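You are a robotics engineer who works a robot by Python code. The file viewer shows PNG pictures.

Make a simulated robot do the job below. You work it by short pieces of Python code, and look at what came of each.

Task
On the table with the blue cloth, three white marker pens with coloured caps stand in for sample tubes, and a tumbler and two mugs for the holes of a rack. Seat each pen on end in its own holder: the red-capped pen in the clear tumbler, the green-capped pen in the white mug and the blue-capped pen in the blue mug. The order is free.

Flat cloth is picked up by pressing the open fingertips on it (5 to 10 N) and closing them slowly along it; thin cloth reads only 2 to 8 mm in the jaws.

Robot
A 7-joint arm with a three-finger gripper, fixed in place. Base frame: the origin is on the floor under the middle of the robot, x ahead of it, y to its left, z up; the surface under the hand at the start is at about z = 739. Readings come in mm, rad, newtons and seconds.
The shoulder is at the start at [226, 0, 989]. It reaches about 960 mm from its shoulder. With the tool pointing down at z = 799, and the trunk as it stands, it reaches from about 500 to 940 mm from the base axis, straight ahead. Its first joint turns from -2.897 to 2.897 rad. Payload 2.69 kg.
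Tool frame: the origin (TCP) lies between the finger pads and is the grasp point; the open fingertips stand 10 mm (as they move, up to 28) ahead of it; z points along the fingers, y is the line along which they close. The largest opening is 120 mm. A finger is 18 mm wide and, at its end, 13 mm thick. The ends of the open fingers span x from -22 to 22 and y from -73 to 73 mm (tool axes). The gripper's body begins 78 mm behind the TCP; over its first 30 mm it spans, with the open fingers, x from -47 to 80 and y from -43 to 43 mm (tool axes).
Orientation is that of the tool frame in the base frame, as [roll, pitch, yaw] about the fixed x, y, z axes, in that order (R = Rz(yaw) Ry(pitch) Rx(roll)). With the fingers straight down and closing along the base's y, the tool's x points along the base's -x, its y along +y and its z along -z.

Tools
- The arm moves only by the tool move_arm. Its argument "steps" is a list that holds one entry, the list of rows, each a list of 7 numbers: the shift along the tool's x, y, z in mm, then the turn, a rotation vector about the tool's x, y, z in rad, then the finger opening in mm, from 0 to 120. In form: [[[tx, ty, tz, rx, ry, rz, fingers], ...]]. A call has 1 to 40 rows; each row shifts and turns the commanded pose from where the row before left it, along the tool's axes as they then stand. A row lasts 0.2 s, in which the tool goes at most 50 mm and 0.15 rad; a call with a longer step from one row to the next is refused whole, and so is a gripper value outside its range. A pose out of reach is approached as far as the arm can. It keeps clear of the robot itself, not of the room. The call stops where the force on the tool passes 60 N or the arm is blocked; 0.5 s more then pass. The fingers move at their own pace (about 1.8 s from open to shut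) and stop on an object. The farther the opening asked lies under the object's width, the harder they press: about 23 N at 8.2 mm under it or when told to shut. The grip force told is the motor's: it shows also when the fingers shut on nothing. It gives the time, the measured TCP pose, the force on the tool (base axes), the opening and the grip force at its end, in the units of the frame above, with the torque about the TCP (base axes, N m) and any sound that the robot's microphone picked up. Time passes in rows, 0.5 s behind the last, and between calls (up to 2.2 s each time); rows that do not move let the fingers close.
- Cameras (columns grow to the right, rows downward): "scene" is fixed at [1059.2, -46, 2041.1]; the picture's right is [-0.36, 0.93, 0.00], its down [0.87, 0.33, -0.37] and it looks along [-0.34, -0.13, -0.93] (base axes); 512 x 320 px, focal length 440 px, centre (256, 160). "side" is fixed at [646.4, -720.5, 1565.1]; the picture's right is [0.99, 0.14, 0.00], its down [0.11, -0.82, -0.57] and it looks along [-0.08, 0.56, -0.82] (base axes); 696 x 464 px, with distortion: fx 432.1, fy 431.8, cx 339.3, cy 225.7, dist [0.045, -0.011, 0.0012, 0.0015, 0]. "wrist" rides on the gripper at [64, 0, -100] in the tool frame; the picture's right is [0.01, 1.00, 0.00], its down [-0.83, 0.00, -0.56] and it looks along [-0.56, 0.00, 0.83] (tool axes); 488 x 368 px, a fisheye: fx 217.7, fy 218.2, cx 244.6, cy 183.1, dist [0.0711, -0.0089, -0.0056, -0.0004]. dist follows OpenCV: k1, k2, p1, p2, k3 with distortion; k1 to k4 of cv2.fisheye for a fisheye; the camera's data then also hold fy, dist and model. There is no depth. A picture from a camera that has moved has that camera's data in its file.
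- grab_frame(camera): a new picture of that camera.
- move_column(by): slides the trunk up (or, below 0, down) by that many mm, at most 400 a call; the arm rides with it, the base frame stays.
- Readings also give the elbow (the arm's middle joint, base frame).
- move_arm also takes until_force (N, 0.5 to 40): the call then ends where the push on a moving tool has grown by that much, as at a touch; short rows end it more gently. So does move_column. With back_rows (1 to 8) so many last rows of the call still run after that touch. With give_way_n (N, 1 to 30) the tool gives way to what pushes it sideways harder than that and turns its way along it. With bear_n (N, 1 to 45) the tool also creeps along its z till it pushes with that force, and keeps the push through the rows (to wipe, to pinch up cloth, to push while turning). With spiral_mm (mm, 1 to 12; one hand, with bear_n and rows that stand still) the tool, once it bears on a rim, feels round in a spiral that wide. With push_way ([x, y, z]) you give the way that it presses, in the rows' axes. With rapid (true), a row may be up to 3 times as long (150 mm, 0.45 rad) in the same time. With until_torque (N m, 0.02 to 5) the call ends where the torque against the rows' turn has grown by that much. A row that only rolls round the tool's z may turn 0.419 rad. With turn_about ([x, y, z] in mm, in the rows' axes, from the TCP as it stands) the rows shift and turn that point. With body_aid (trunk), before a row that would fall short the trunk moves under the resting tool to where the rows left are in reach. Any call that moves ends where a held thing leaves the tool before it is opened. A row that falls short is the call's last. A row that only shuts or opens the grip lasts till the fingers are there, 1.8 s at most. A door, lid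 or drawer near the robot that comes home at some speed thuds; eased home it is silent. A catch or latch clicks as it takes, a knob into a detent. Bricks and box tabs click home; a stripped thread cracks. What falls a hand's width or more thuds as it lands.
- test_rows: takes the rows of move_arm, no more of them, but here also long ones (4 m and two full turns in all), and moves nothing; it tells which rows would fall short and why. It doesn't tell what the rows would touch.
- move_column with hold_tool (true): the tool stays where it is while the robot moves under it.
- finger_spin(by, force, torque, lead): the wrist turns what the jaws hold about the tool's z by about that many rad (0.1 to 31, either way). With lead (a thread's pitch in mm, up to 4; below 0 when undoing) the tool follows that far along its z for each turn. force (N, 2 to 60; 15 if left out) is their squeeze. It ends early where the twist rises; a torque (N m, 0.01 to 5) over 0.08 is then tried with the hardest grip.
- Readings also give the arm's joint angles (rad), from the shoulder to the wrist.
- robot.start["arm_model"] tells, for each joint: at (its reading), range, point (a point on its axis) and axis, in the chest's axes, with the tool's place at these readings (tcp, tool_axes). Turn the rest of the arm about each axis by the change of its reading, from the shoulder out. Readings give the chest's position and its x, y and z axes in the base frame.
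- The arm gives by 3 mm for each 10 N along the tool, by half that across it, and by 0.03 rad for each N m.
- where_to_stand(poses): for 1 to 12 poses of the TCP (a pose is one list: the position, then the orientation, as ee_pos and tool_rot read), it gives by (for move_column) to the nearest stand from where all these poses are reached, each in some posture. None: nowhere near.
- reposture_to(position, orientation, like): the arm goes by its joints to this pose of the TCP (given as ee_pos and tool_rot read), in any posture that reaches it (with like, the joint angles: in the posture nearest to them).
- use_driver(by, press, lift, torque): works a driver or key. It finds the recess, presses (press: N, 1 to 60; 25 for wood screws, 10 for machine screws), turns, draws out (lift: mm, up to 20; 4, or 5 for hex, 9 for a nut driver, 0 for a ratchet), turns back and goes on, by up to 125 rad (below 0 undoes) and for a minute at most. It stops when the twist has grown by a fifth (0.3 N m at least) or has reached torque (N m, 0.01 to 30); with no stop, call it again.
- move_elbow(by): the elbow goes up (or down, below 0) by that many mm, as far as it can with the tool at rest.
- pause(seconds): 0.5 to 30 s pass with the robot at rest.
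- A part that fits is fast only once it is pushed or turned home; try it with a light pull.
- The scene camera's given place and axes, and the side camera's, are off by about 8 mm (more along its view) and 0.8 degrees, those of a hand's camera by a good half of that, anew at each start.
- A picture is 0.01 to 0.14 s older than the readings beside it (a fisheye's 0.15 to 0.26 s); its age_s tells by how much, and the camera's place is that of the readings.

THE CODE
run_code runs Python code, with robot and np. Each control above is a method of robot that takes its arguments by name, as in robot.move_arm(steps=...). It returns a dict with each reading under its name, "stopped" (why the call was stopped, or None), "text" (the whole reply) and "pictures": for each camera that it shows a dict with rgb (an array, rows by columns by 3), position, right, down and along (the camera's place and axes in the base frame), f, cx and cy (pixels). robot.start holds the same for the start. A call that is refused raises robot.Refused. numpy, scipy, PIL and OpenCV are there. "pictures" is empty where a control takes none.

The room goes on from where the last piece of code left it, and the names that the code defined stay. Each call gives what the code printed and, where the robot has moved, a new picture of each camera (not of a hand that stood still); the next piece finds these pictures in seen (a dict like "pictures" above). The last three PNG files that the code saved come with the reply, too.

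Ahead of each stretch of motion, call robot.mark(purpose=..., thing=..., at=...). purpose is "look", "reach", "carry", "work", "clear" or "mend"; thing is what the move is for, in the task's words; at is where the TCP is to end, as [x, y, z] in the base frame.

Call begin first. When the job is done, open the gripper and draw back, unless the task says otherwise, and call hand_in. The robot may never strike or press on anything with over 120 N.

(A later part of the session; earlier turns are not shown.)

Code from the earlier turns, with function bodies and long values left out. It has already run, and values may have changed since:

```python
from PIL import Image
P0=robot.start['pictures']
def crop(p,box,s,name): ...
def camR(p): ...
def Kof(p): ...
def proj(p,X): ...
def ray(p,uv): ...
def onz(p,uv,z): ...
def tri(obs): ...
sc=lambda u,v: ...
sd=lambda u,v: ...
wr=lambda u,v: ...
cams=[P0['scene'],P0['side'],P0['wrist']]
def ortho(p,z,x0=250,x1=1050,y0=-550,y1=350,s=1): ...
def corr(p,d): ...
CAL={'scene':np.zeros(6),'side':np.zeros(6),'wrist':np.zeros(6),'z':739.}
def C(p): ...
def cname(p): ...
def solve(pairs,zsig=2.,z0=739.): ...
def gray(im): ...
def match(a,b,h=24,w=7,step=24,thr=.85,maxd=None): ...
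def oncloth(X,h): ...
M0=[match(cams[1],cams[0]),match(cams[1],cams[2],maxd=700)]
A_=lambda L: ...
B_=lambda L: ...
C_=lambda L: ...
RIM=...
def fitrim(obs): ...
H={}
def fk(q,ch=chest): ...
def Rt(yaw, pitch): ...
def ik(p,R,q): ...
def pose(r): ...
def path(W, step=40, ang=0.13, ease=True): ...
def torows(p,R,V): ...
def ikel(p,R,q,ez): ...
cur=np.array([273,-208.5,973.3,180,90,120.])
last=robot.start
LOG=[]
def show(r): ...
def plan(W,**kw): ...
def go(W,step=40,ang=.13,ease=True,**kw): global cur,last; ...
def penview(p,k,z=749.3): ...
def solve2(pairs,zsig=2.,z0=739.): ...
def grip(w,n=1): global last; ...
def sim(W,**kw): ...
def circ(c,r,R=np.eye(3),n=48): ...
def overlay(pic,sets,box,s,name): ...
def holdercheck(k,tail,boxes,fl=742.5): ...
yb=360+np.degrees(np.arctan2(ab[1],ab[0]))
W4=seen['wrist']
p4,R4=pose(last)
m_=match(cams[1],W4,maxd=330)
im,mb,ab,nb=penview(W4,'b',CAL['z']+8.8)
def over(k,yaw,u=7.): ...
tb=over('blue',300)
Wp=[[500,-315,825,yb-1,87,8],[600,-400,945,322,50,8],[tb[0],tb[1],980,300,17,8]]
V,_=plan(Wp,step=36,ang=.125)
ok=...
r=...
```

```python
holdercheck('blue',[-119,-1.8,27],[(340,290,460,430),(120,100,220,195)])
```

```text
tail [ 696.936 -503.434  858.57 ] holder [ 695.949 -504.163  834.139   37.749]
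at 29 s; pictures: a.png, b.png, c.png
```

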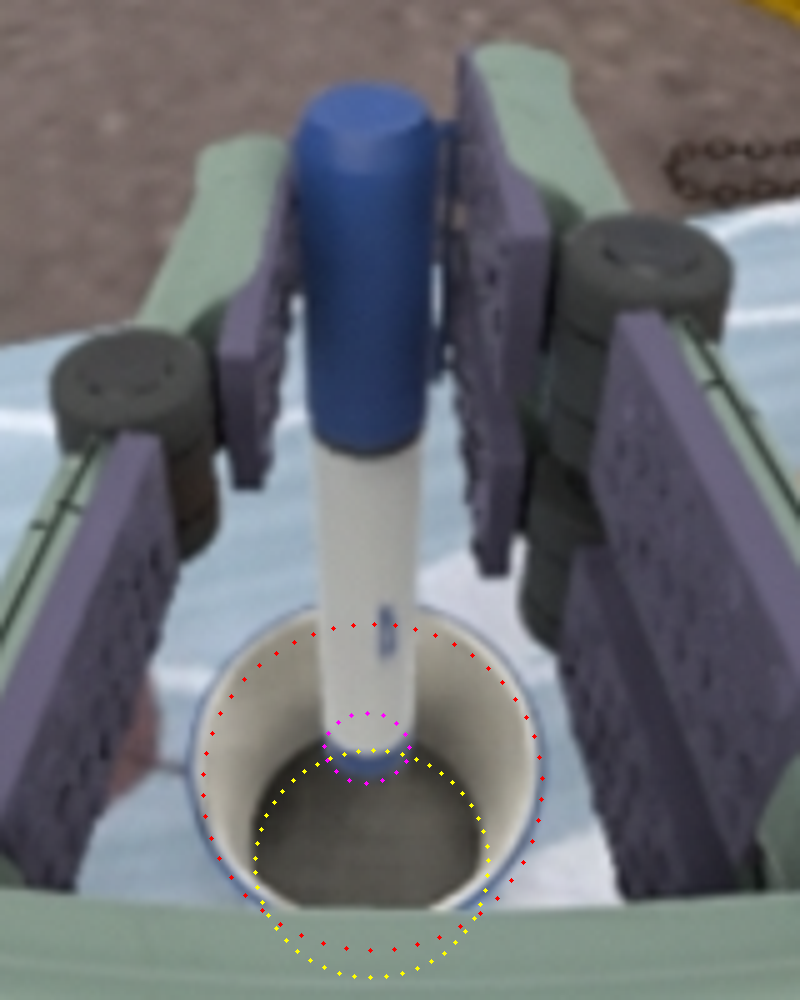

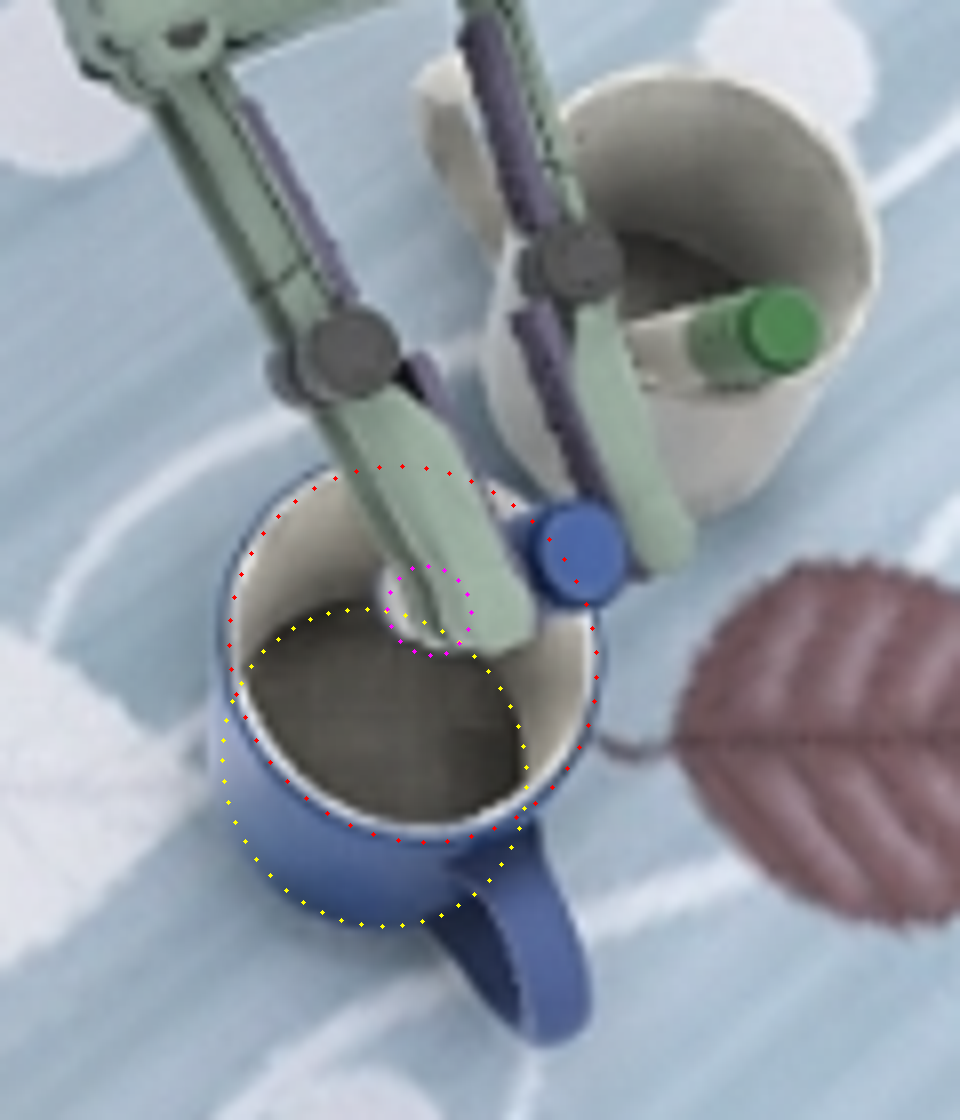

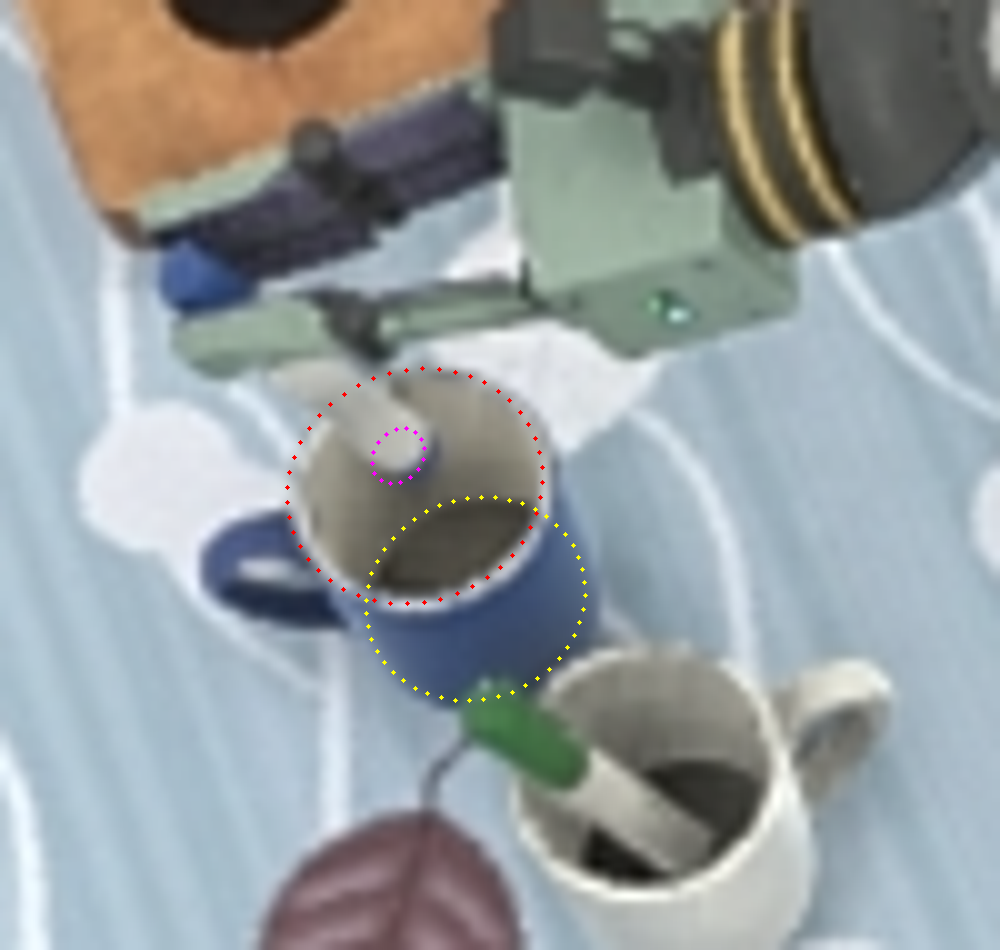

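```python
r=go([[698.5,-512,879,300,17,8]],step=22)
if r['stopped'] is None:
    r=go([[698.5,-512,865,300,17,8]],step=1.75,ease=False,until_force=2.5)
    if r['stopped']: cur[2]=r['ee_pos'][2]
    if r['ee_pos'][2]<873 and r['gripper_width']>17:
        robot.mark(purpose='clear',thing='blue-capped pen',at=[672,-466,905]); grip(40,1)
```

```text
{'stopped': None, 'time_s': 30.3, 'ee_pos': [699.1, -513.4, 880.4], 'force': [-0.2, 0.1, 0.1], 'moment': [-0.01, 0.01, 0.0], 'gripper_width': 19.8, 'grip_force': 22.5, 'joint angles': [-0.22, 1.424, 1.567, 1.876, -0.396, -0.691, 2.03], 'elbow': [580.2, 42.4, 936.8], 'chest position': [125.0, -0.9, 988.6]}
err [ 0.6 -1.4  1.4] [0.162 0.339 0.013]
{"joints allow a turn about the tool's z of": [2.269, -6.283]}
{'stopped': "stopped in row 9: the force on the tool changed by as much as was asked; the commanded pose now lies on the row's line, as far along as the tool got", 'time_s': 32.7, 'ee_pos': [700.3, -512.2, 867.6], 'force': [-0.4, -0.2, 1.3], 'moment': [-0.02, -0.04, 0.02], 'gripper_width': 19.8, 'grip_force': 22.8, 'joint angles': [-0.222, 1.401, 1.58, 1.873, -0.368, -0.686, 2.026], 'elbow': [579.8, 43.9, 926.0], 'chest position': [124.9, -0.9, 988.5]}
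err [ 1.8 -0.2  2.6] [0.341 0.167 0.063]
{"joints allow a turn about the tool's z of": [2.269, -6.283], 'stopped in row 9': "the force on the tool changed by as much as was asked; the commanded pose now lies on the row's line, as far along as the tool got"}
{'stopped': None, 'time_s': 33.4, 'ee_pos': [700.2, -512.3, 867.6], 'force': [-0.9, -0.3, 0.6], 'moment': [-0.02, -0.02, 0.01], 'gripper_width': 40.5, 'grip_force': 0.0, 'joint angles': [-0.222, 1.401, 1.58, 1.873, -0.368, -0.686, 2.026], 'elbow': [579.8, 43.9, 926.0], 'chest position': [124.9, -0.9, 988.5]}
err [ 1.7 -0.3  0. ] [0.341 0.167 0.063]
{'mean force': [0.3, -0.07, 0.12], "joints allow a turn about the tool's z of": [2.269, -6.283]}
at 33 s; pictures: scene, wrist, side
```

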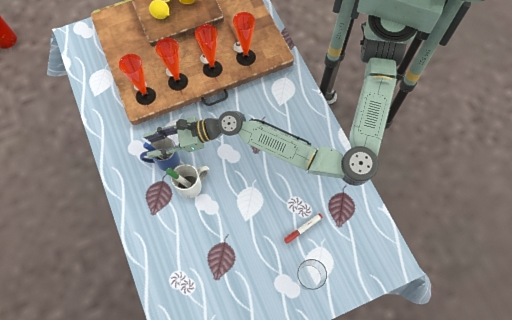

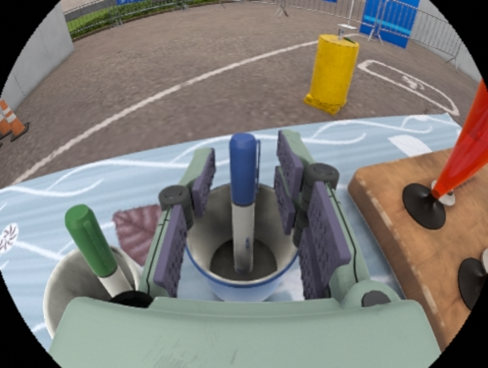

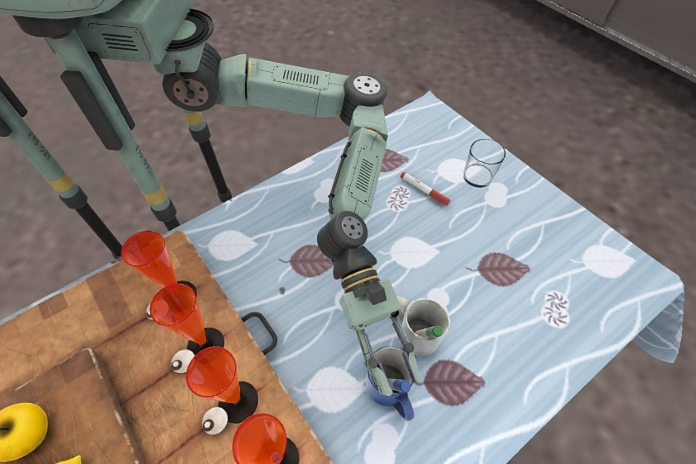

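```python
im,mr,ar,nr=penview(cams[1],'r',CAL['z']+8.8); gr=mr+50.5*ar; yr=360+np.degrees(np.arctan2(ar[1],ar[0])); print(gr,yr)
robot.mark(purpose='reach',thing='red-capped pen',at=[float(gr[0]),float(gr[1]),769])
r=go([[674,-467,908,300,19,42],[700,-300,930,312,55,42],[775,-100,875,yr-1,87,42],[gr[0],gr[1],806,yr,92,42]],step=38,ang=.125)
```

```text
r [689.471   2.498 745.299] [804.224 -70.677 748.205] 136.09931105454834 -32.52434275164959
[789.427 -61.241 746.383] 327.4756572483504
{'stopped': None, 'time_s': 37.4, 'ee_pos': [791.3, -62.6, 807.3], 'force': [0.1, -0.8, -0.5], 'moment': [0.0, 0.01, 0.01], 'gripper_width': 40.5, 'grip_force': 0.0, 'joint angles': [-0.627, 1.747, 1.627, 1.48, -1.765, -1.566, 2.869], 'elbow': [533.2, 180.6, 1051.2], 'chest position': [124.8, -0.9, 988.2]}
err [ 1.873 -1.359  1.3  ] [-0.142  0.052  0.192]
{"joints allow a turn about the tool's z of": [0.0, -5.934]}
at 37 s; pictures: scene, wrist, side
```

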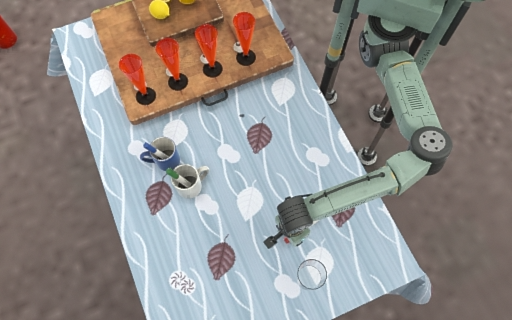

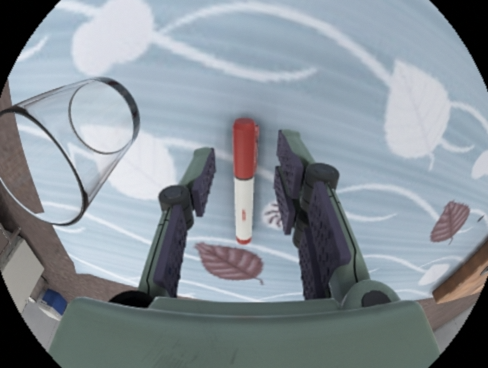

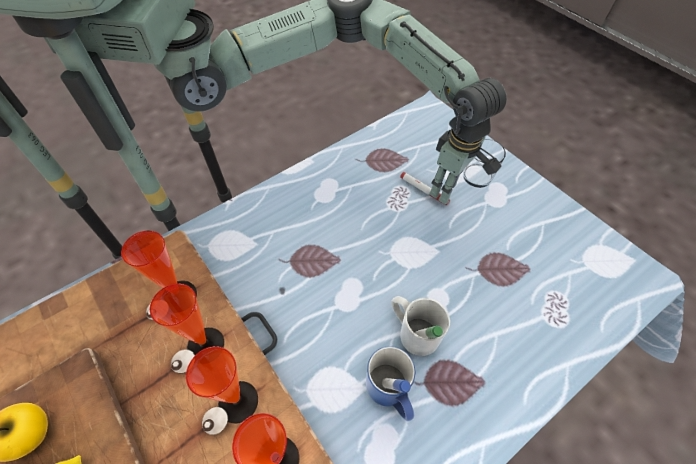

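```python
W5=seen['wrist']; p5,R5=pose(last)
m_=match(cams[1],W5,maxd=330)
if m_: M0.append(m_)
solve2(M0)
im,mr,ar,nr=penview(W5,'r',CAL['z']+8.8); Image.fromarray(im).save('a.png'); print(mr,ar,nr)
crop(W5,(170,100,330,260),6,'b.png')
print('tail in tool',R5.T@(mr-68*ar-p5),'cap',R5.T@(mr+68*ar-p5))
H['tumbler'],e=fitrim(RIM['tumbler']); print(H['tumbler'])
k='tumbler'; overlay(W5,[(circ(H[k][:3],H[k][3]),(255,0,0)),(circ([H[k][0],H[k][1],747],33.5),(255,255,0))],(0,60,170,240),6,'c.png')
for yaw in (335,345,355):
    t=over('tumbler',yaw)
    V,rows=plan([[gr[0],gr[1],769,yr,92,42],[782,-57,835,yr+2,85,8],[815,-25,950,(yr+yaw)/2+3,48,8],[t[0],t[1],976,yaw,17,8]],step=36,ang=.125)
    print(yaw,robot.test_rows(steps=[rows])['text'])
    q=np.array(last['joint angles'])
    for v in list(V[::2])+[np.array([t[0],t[1],870,yaw,17,8])]:
        q,e=ikel(v[:3],Rt(v[3],v[4]),q,1000 if v[2]!=870 else 950); T=v[:3]+Rt(v[3],v[4])@[-120,-2,26]; print('  ',q.round(2),round(e),T.round(0),np.linalg.norm(T[:2]-H[k][:2]).round(0))
```

```text
21 matches, mean [ 0.823 -0.868  0.   ] sd [0.437 0.439 0.   ]
[[-0.021 -0.217 -0.219 -0.384 -0.386 -0.433]
 [-0.012  0.567 -0.407  0.195 -0.364  0.468]]
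[[-0.003  0.611 -0.701  0.346 -0.031  0.022]
 [-0.272  1.062 -1.448  0.434 -0.681  0.498]]
[[-0.373  0.278 -0.577 -0.13 ]
 [ 0.095  0.422 -0.174  0.318]]
{'scene': array([-3.608,  3.676,  9.9  , -0.002, -0.012, -0.006]), 'side': array([-3.767, -1.078,  2.875, -0.009, -0.007, -0.005]), 'wrist': array([-0.455, -4.208, -1.315, -0.002, -0.004, -0.006]), 'z': np.float64(737.5540201709991)} tip 26.898357757902904
[[ 0.618  0.593  0.692 -0.001  0.001 -0.001]
 [-0.253 -0.805 -0.857  0.002  0.003 -0.002]
 [ 0.312 -0.452  0.525 -0.     0.001 -0.002]
 [ 1.718  0.076 -0.826  0.    -0.004  0.005]
 [-0.289  0.291  0.057 -0.001  0.    -0.   ]]
sd [3.327 3.162 2.207 0.002 0.002 0.002 1.549 1.041 1.527 0.001 0.002 0.001 0.245 0.257 0.364 0.001 0.001 0.001 0.532 0.508]
r [689.69    2.129 745.421] [804.34  -71.157 748.357] 136.07187404186104 -32.587402220440865
[747.015 -34.514 746.354] [ 0.843 -0.539  0.   ] [ 0.539  0.843 -0.   ]
tail in tool [-118.298    0.288   65.006] cap [17.624 -0.005 60.382]
[875.94   27.218 829.004  38.909]
335 every row is in reach
   [-0.64  1.6   1.51  1.5  -1.6  -1.67  2.84] 0 [689.   5. 767.] 189.0
   [-0.7   1.59  1.43  1.59 -1.58 -1.67  2.79] 0 [683.   5. 786.] 195.0
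   [-0.8   1.57  1.27  1.73 -1.51 -1.63  2.73] 0 [692.   4. 825.] 186.0
   [-0.91  1.57  1.2   1.83 -1.45 -1.48  2.7 ] 0 [717.   5. 843.] 160.0
   [-1.03  1.57  1.21  1.93 -1.37 -1.25  2.68] 0 [752.   8. 850.] 126.0
   [-1.14  1.58  1.28  1.97 -1.28 -0.94  2.65] 0 [799.  15. 853.] 78.0
   [-1.21  1.59  1.4   1.94 -1.12 -0.59  2.58] 0 [857.  26. 854.] 19.0
   [-1.23  1.47  1.63  1.93 -0.71 -0.38  2.35] 0 [873.  29. 748.] 3.0
345 every row is in reach
   [-0.64  1.6   1.51  1.5  -1.6  -1.67  2.84] 0 [689.   5. 767.] 189.0
   [-0.7   1.59  1.42  1.6  -1.58 -1.67  2.79] 0 [683.   5. 787.] 195.0
   [-0.8   1.57  1.26  1.73 -1.51 -1.63  2.71] 0 [691.   3. 826.] 186.0
   [-0.9   1.57  1.2   1.84 -1.42 -1.5   2.64] 0 [715.   1. 843.] 163.0
   [-1.01  1.57  1.2   1.95 -1.31 -1.29  2.56] 0 [749.   2. 850.] 129.0
   [-1.11  1.57  1.28  2.01 -1.13 -1.04  2.45] 0 [796.  10. 853.] 82.0
   [-1.17  1.59  1.39  2.01 -0.83 -0.76  2.25] 0 [857.  24. 854.] 20.0
   [-1.19  1.47  1.64  2.   -0.39 -0.61  1.99] 0 [873.  28. 748.] 3.0
355 every row is in reach
   [-0.64  1.6   1.51  1.5  -1.6  -1.67  2.84] 0 [689.   5. 767.] 189.0
   [-0.7   1.59  1.43  1.59 -1.58 -1.67  2.79] 0 [683.   5. 784.] 194.0
   [-0.79  1.57  1.28  1.72 -1.51 -1.65  2.7 ] 0 [688.   2. 823.] 189.0
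   [-0.88  1.57  1.2   1.83 -1.42 -1.54  2.6 ] 0 [708.  -2. 841.] 171.0
   [-0.97  1.57  1.19  1.94 -1.29 -1.39  2.49] 0 [737.  -4. 850.] 143.0
   [-1.05  1.57  1.24  2.02 -1.1  -1.22  2.35] 0 [776.   1. 852.] 104.0
   [-1.1   1.58  1.33  2.05 -0.83 -1.04  2.16] 0 [828.  13. 854.] 50.0
   [-1.12  1.59  1.43  2.04 -0.56 -0.92  1.97] 0 [873.  28. 854.] 3.0
   [-1.13  1.47  1.64  2.04 -0.26 -0.86  1.81] 0 [873.  28. 748.] 3.0
at 37 s; pictures: scene, wrist, side, a.png, b.png, c.png
```

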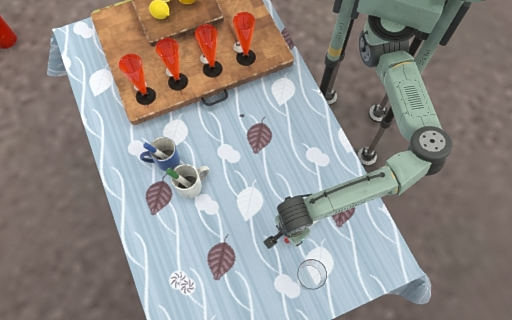

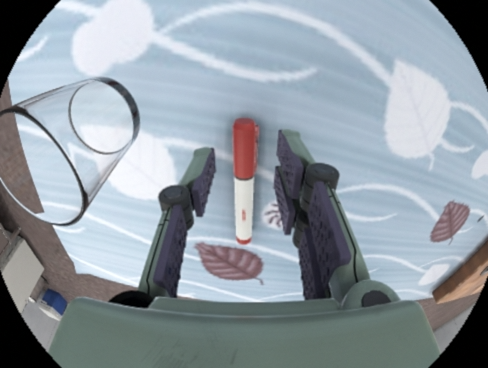

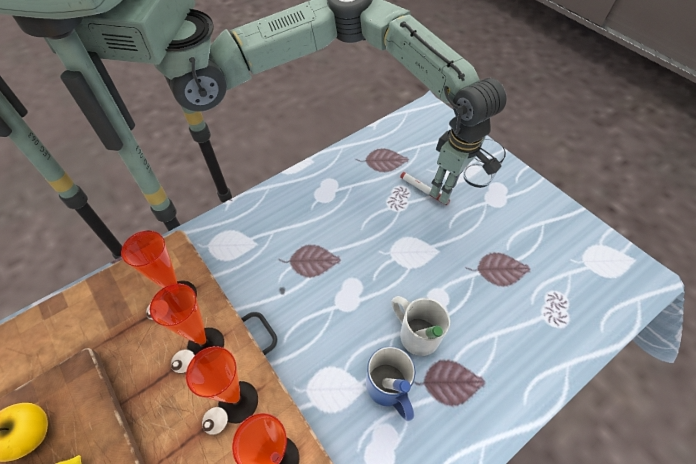

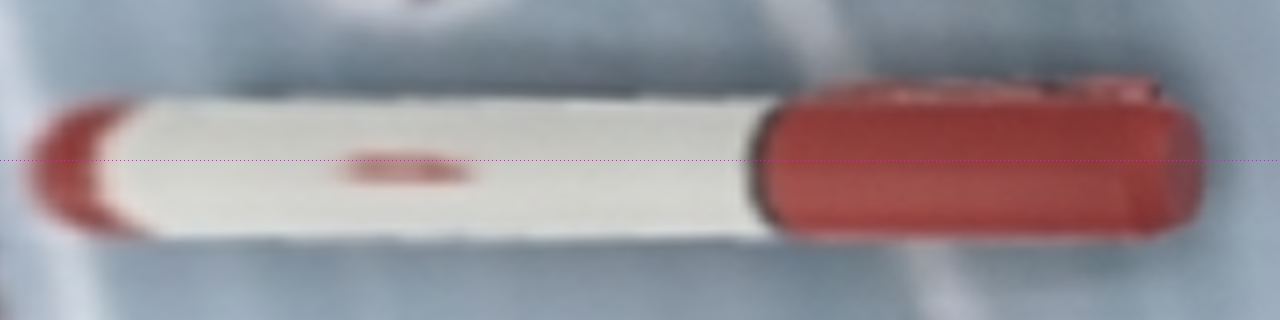

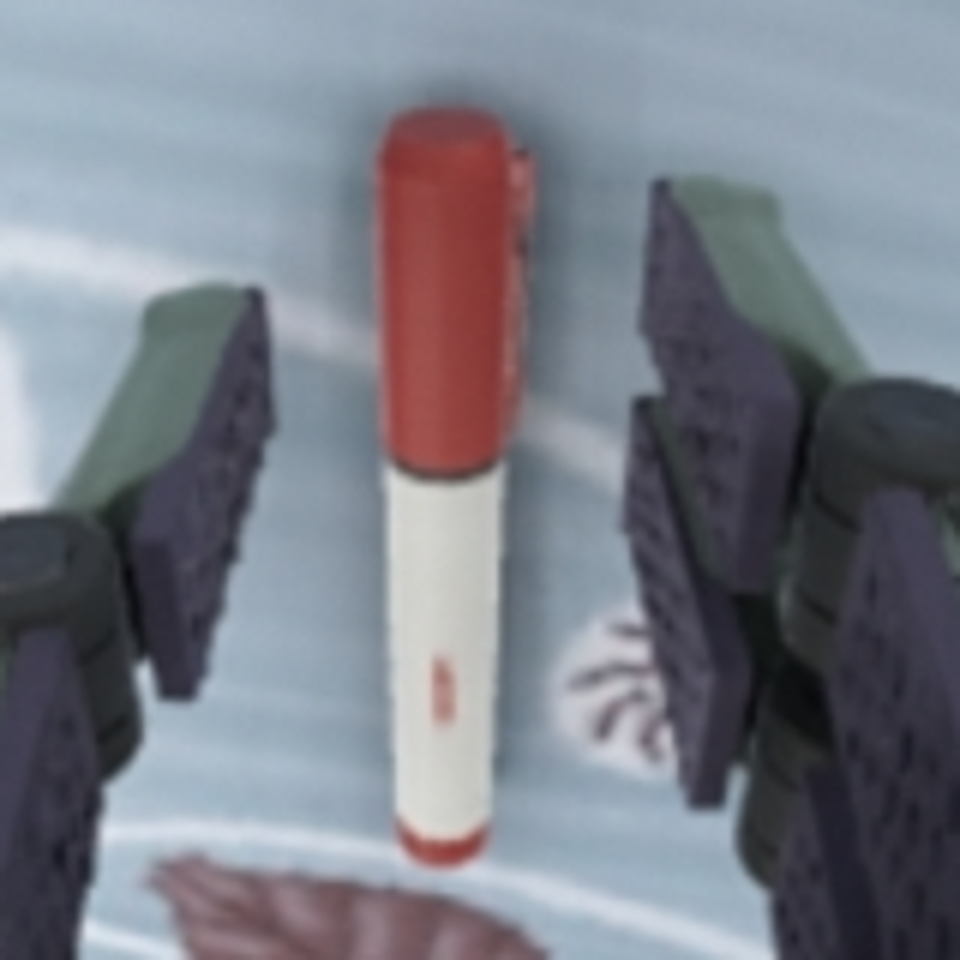

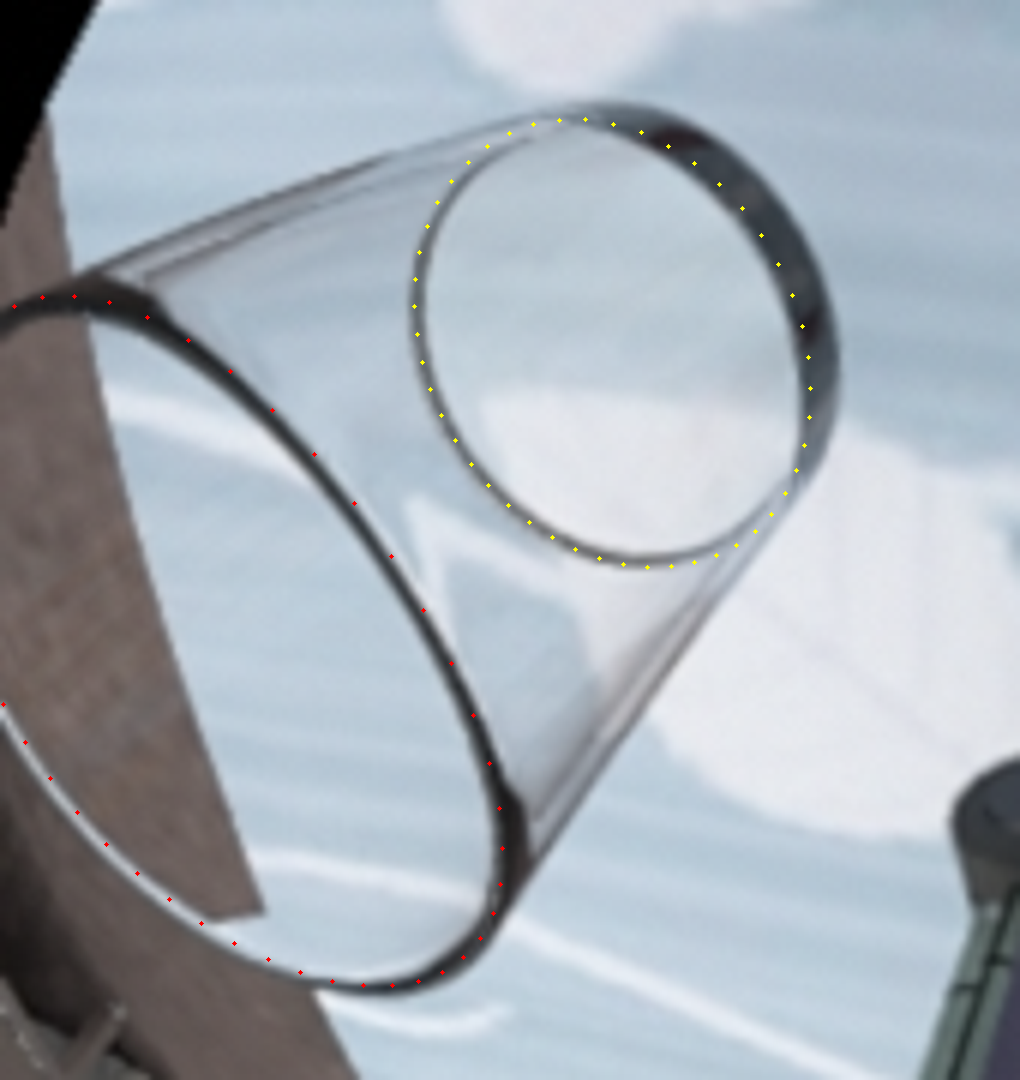

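```python
robot.mark(purpose='reach',thing='red-capped pen',at=[789.5,-61.8,769])
r=go([[789.5,-61.8,768.8,yr,92,37]],step=10,until_force=5)
if r['stopped'] is None: grip(8,2)
```

```text
{'stopped': None, 'time_s': 39.2, 'ee_pos': [791.0, -62.2, 769.5], 'force': [-0.3, -0.4, -0.1], 'moment': [0.0, 0.01, 0.01], 'gripper_width': 37.3, 'grip_force': 0.1, 'joint angles': [-0.628, 1.689, 1.658, 1.494, -1.709, -1.525, 2.848], 'elbow': [536.5, 183.5, 1025.2], 'chest position': [124.8, -0.9, 988.3]}
err [ 1.5 -0.4  0.7] [-0.156 -0.005 -0.209]
{"joints allow a turn about the tool's z of": [0.0, -6.109]}
{'stopped': None, 'time_s': 40.4, 'ee_pos': [791.0, -62.1, 769.3], 'force': [-0.1, 0.7, 0.4], 'moment': [-0.02, -0.01, -0.01], 'gripper_width': 20.0, 'grip_force': 23.1, 'joint angles': [-0.628, 1.689, 1.658, 1.496, -1.709, -1.525, 2.848], 'elbow': [536.5, 183.5, 1025.2], 'chest position': [124.9, -0.9, 988.2]}
err [ 1.5 -0.3  0.5] [-0.1    0.109 -0.267]
{'mean force': [0.14, -0.1, 0.11], "joints allow a turn about the tool's z of": [0.0, -6.109]}
at 40 s; pictures: scene, wrist, side
```

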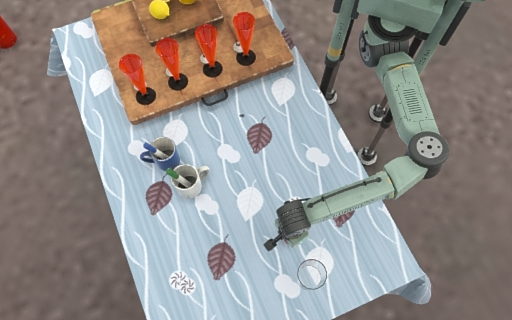

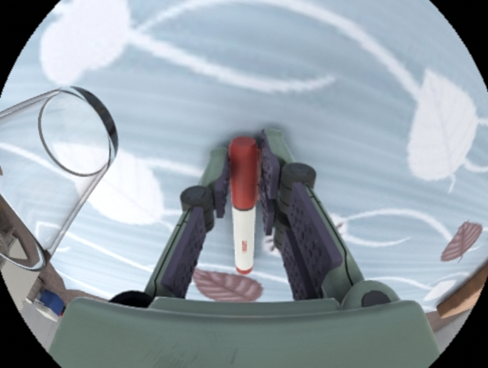

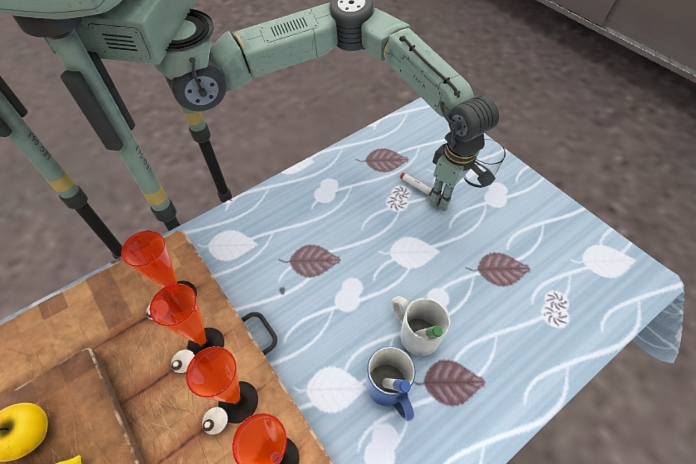

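```python
tt=over('tumbler',345,10); print(tt)
robot.mark(purpose='carry',thing='red-capped pen to the clear tumbler',at=[float(tt[0]),float(tt[1]),871])
r=go([[791,-58,835,yr+2,86,8],[820,-22,948,339,48,8],[tt[0],tt[1],976,345,17,8]],step=34,ang=.125)
```

```text
[885.134  22.891]
{'stopped': None, 'time_s': 43.5, 'ee_pos': [886.7, 24.3, 977.1], 'force': [-0.3, 0.2, 0.4], 'moment': [-0.03, 0.02, -0.01], 'gripper_width': 20.0, 'grip_force': 23.2, 'joint angles': [-1.155, 1.497, 1.368, 1.981, -0.747, -0.75, 2.285], 'elbow': [404.5, 317.0, 973.1], 'chest position': [124.9, -0.9, 988.1]}
err [1.566 1.409 1.1  ] [-0.129  0.167  0.136]
{"joints allow a turn about the tool's z of": [1.745, -6.283]}
at 43 s; pictures: scene, wrist, side
```

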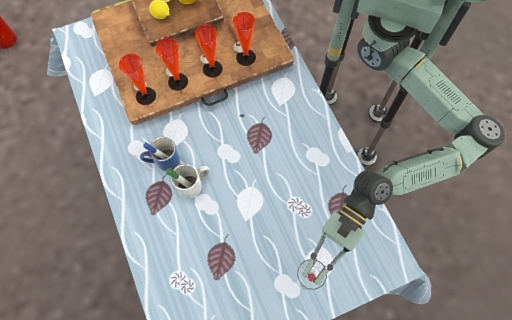

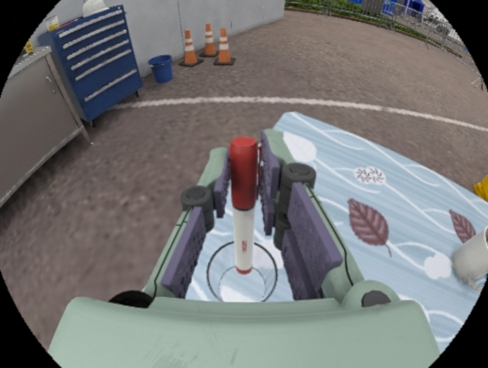

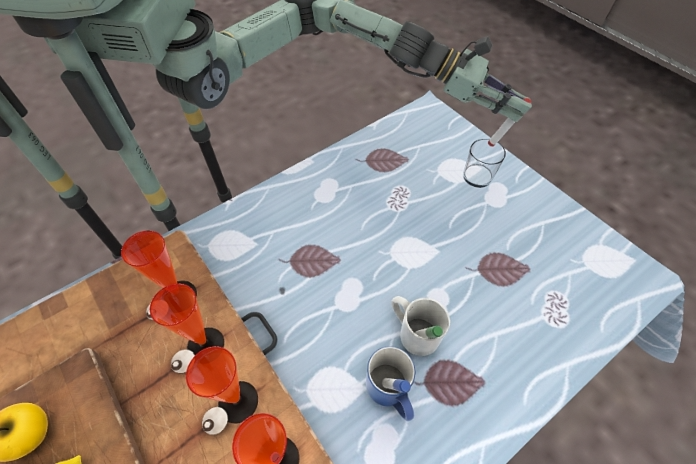

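```python
r=go([[885.3,22.3,882,345,17,8]],step=22)
if r['stopped'] is None:
    r=go([[885.3,22.3,867,345,17,8]],step=1.75,ease=False,until_force=2.5)
    if r['stopped']: cur[2]=r['ee_pos'][2]
    if r['ee_pos'][2]<877 and r['gripper_width']>17:
        robot.mark(purpose='clear',thing='red-capped pen',at=[790,48,965]); grip(40,1)
```

```text
{'stopped': None, 'time_s': 45.3, 'ee_pos': [885.7, 21.3, 882.6], 'force': [-0.5, 0.6, -0.4], 'moment': [-0.02, 0.04, -0.02], 'gripper_width': 20.0, 'grip_force': 22.6, 'joint angles': [-1.175, 1.311, 1.503, 1.991, -0.511, -0.696, 2.26], 'elbow': [393.6, 308.7, 897.4], 'chest position': [124.9, -0.9, 988.1]}
err [ 0.4 -1.   0.6] [-0.129 -0.005  0.137]
{"joints allow a turn about the tool's z of": [2.269, -6.283]}
{'stopped': "stopped in row 8: the force on the tool changed by as much as was asked; the commanded pose now lies on the row's line, as far along as the tool got", 'time_s': 47.4, 'ee_pos': [885.6, 22.0, 874.2], 'force': [-0.2, -0.3, 1.1], 'moment': [0.04, -0.01, 0.0], 'gripper_width': 20.0, 'grip_force': 23.7, 'joint angles': [-1.178, 1.299, 1.513, 1.986, -0.496, -0.688, 2.26], 'elbow': [391.3, 306.0, 894.4], 'chest position': [124.9, -0.9, 988.1]}
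err [ 0.3 -0.3  7.2] [-0.124 -0.005  0.171]
{"joints allow a turn about the tool's z of": [2.269, -6.283], 'stopped in row 8': "the force on the tool changed by as much as was asked; the commanded pose now lies on the row's line, as far along as the tool got"}
{'stopped': None, 'time_s': 48.2, 'ee_pos': [885.8, 21.7, 874.1], 'force': [0.0, -0.1, 0.4], 'moment': [0.01, 0.01, -0.03], 'gripper_width': 40.2, 'grip_force': 0.0, 'joint angles': [-1.178, 1.297, 1.513, 1.986, -0.494, -0.688, 2.26], 'elbow': [392.1, 307.1, 891.3], 'chest position': [124.9, -0.9, 988.1]}
err [ 0.5 -0.6 -0.1] [-0.129 -0.005  0.137]
{'mean force': [0.4, -0.03, 0.03], "joints allow a turn about the tool's z of": [2.269, -6.283]}
at 48 s; pictures: scene, wrist, side
```

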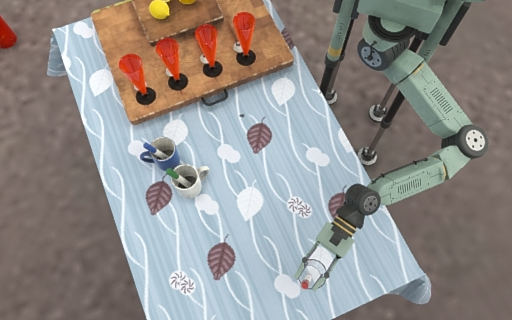

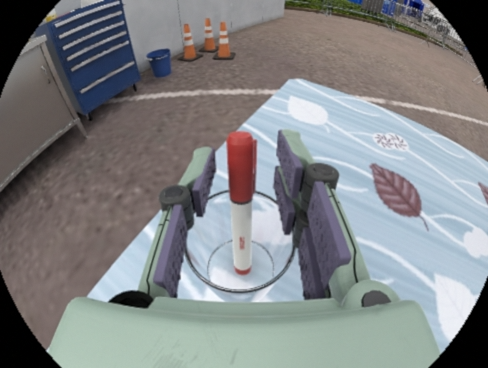

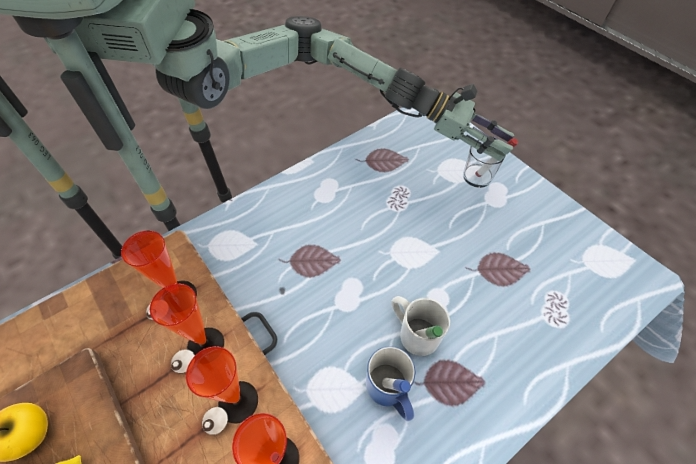

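```python
robot.mark(purpose='clear',thing='red-capped pen',at=[795,46,985])
r=go([[845,33,908,345,18,50],[795,46,985,345,25,90]],step=28)
```

```text
{'stopped': None, 'time_s': 50.1, 'ee_pos': [794.7, 44.8, 984.5], 'force': [-0.1, -0.5, -0.5], 'moment': [0.01, 0.03, 0.0], 'gripper_width': 89.5, 'grip_force': 0.0, 'joint angles': [-1.372, 1.628, 1.319, 2.206, -1.007, -0.836, 2.293], 'elbow': [329.5, 344.8, 1014.3], 'chest position': [124.9, 0.2, 986.6]}
err [-0.3 -1.2 -0.5] [ 0.132  0.203 -0.236]
{"joints allow a turn about the tool's z of": [0.873, -6.283]}
at 50 s; pictures: scene, wrist, side
```

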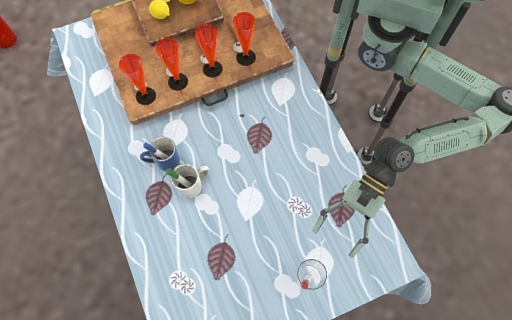

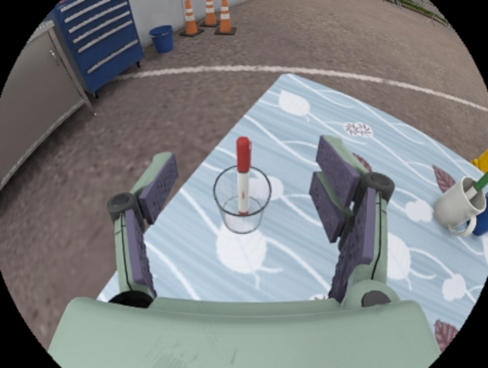

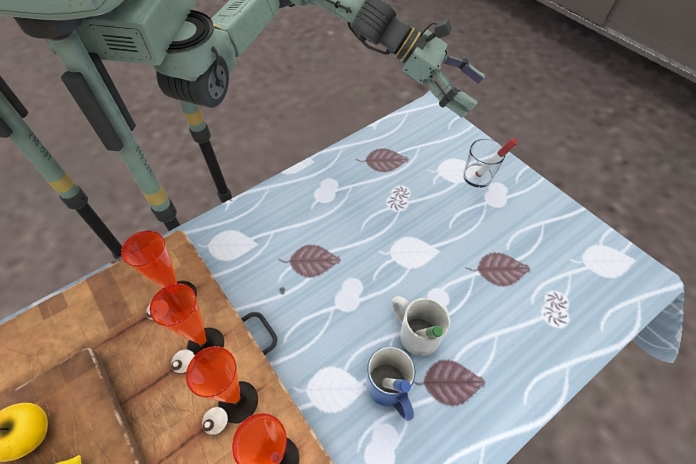

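```python
crop(seen['side'],(340,120,540,440),4,'a.png'); crop(seen['scene'],(120,120,350,310),5,'b.png')
d=np.abs(seen['side']['rgb'].astype(int)-P0['side']['rgb'].astype(int)); Image.fromarray(np.clip(d*3,0,255).astype(np.uint8)).resize((1392,928)).save('c.png')
print([l['text'] for l in LOG if 'sound' in l['text'].lower() or 'thud' in l['text'].lower()])
```

```text
[]
at 50 s; pictures: a.png, b.png, c.png
```

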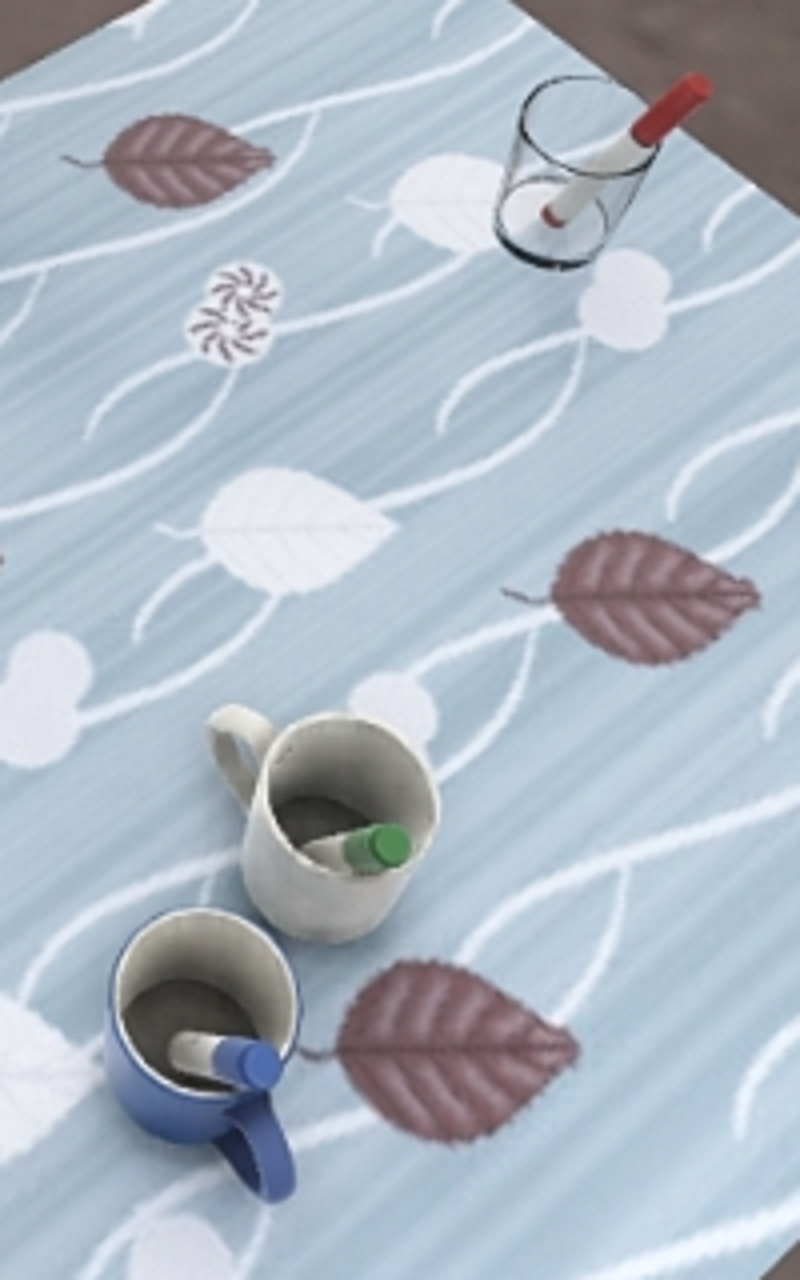

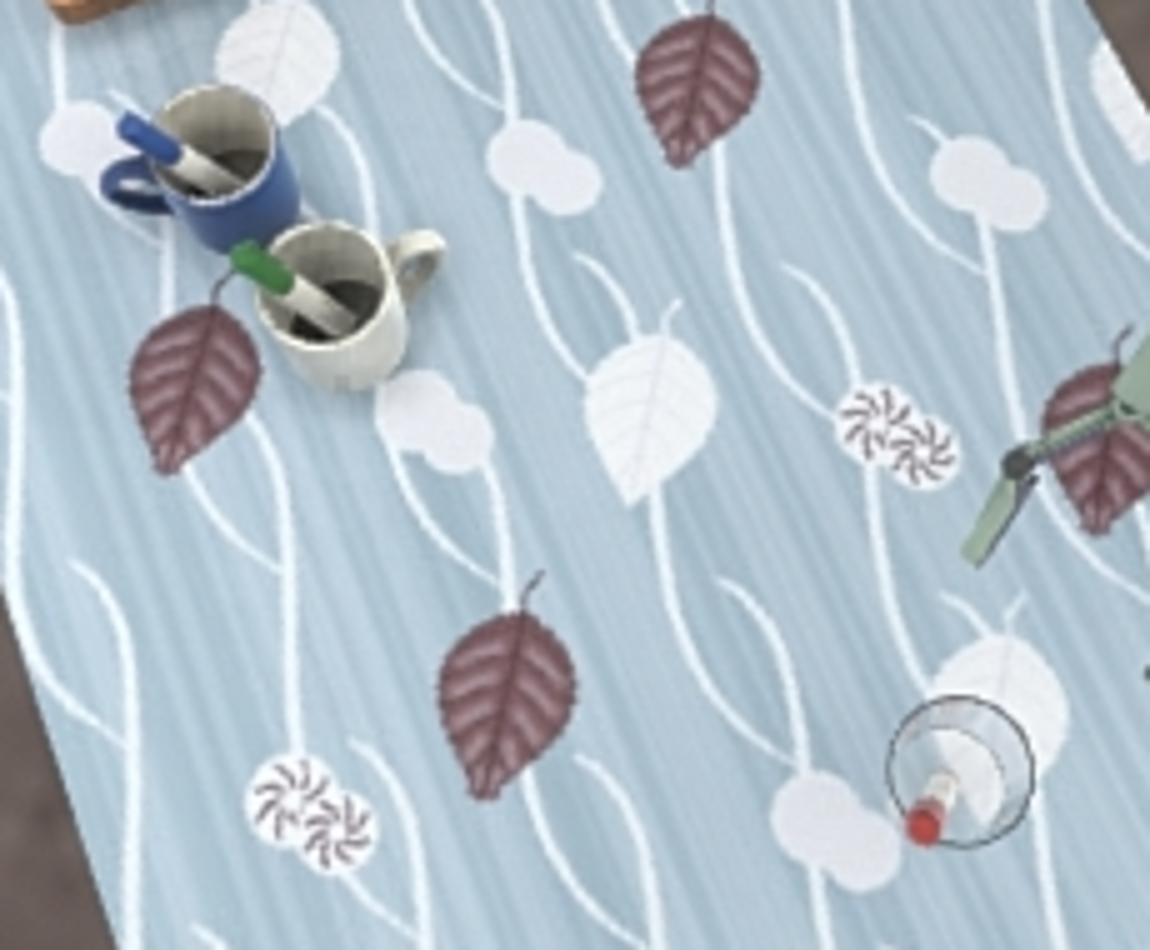

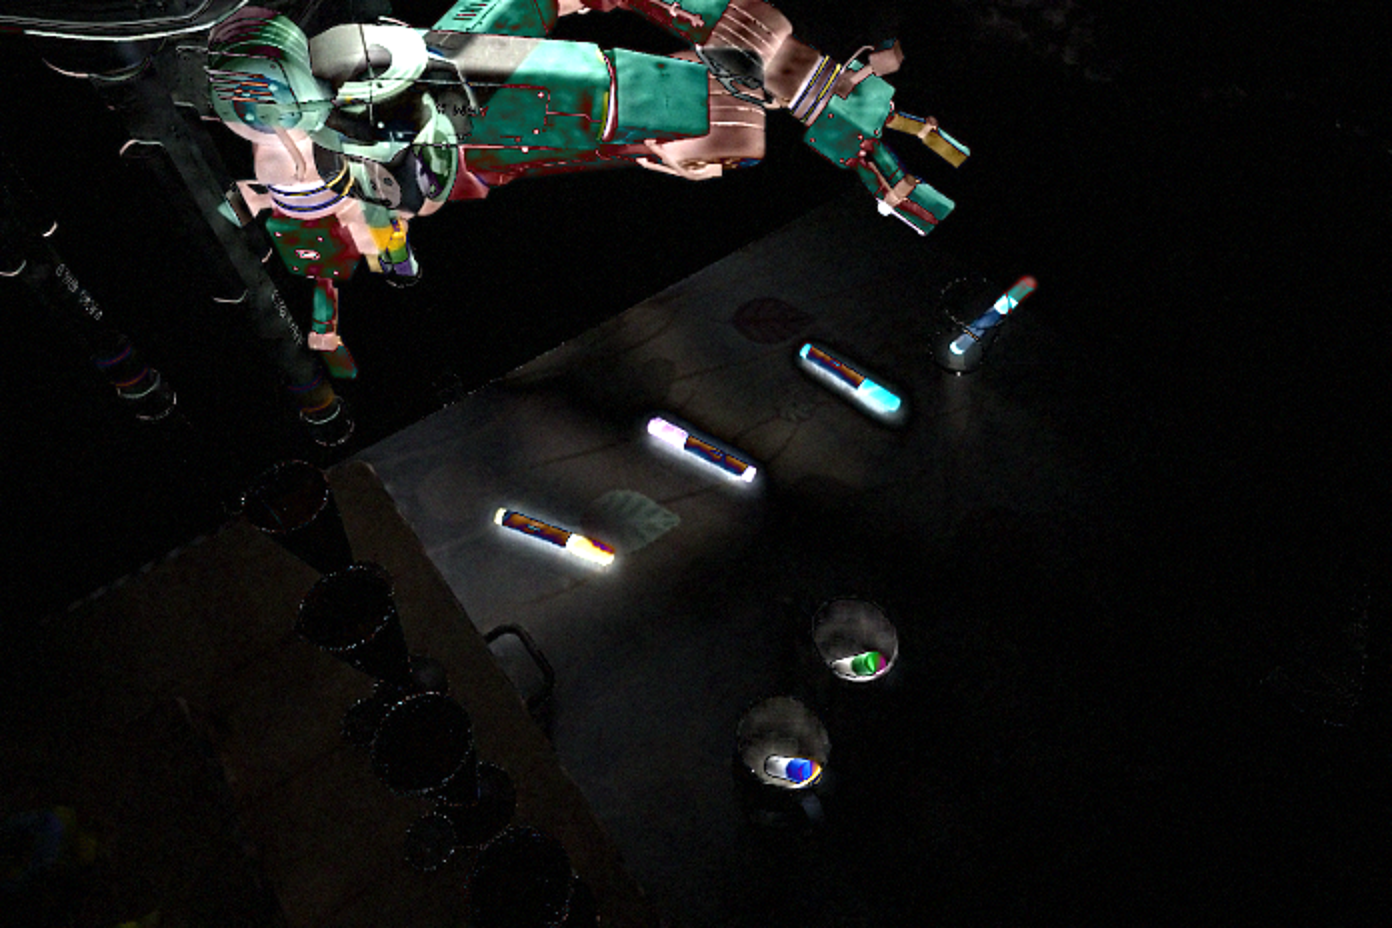

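Request:
hand_in()

```text
Handed in.
```

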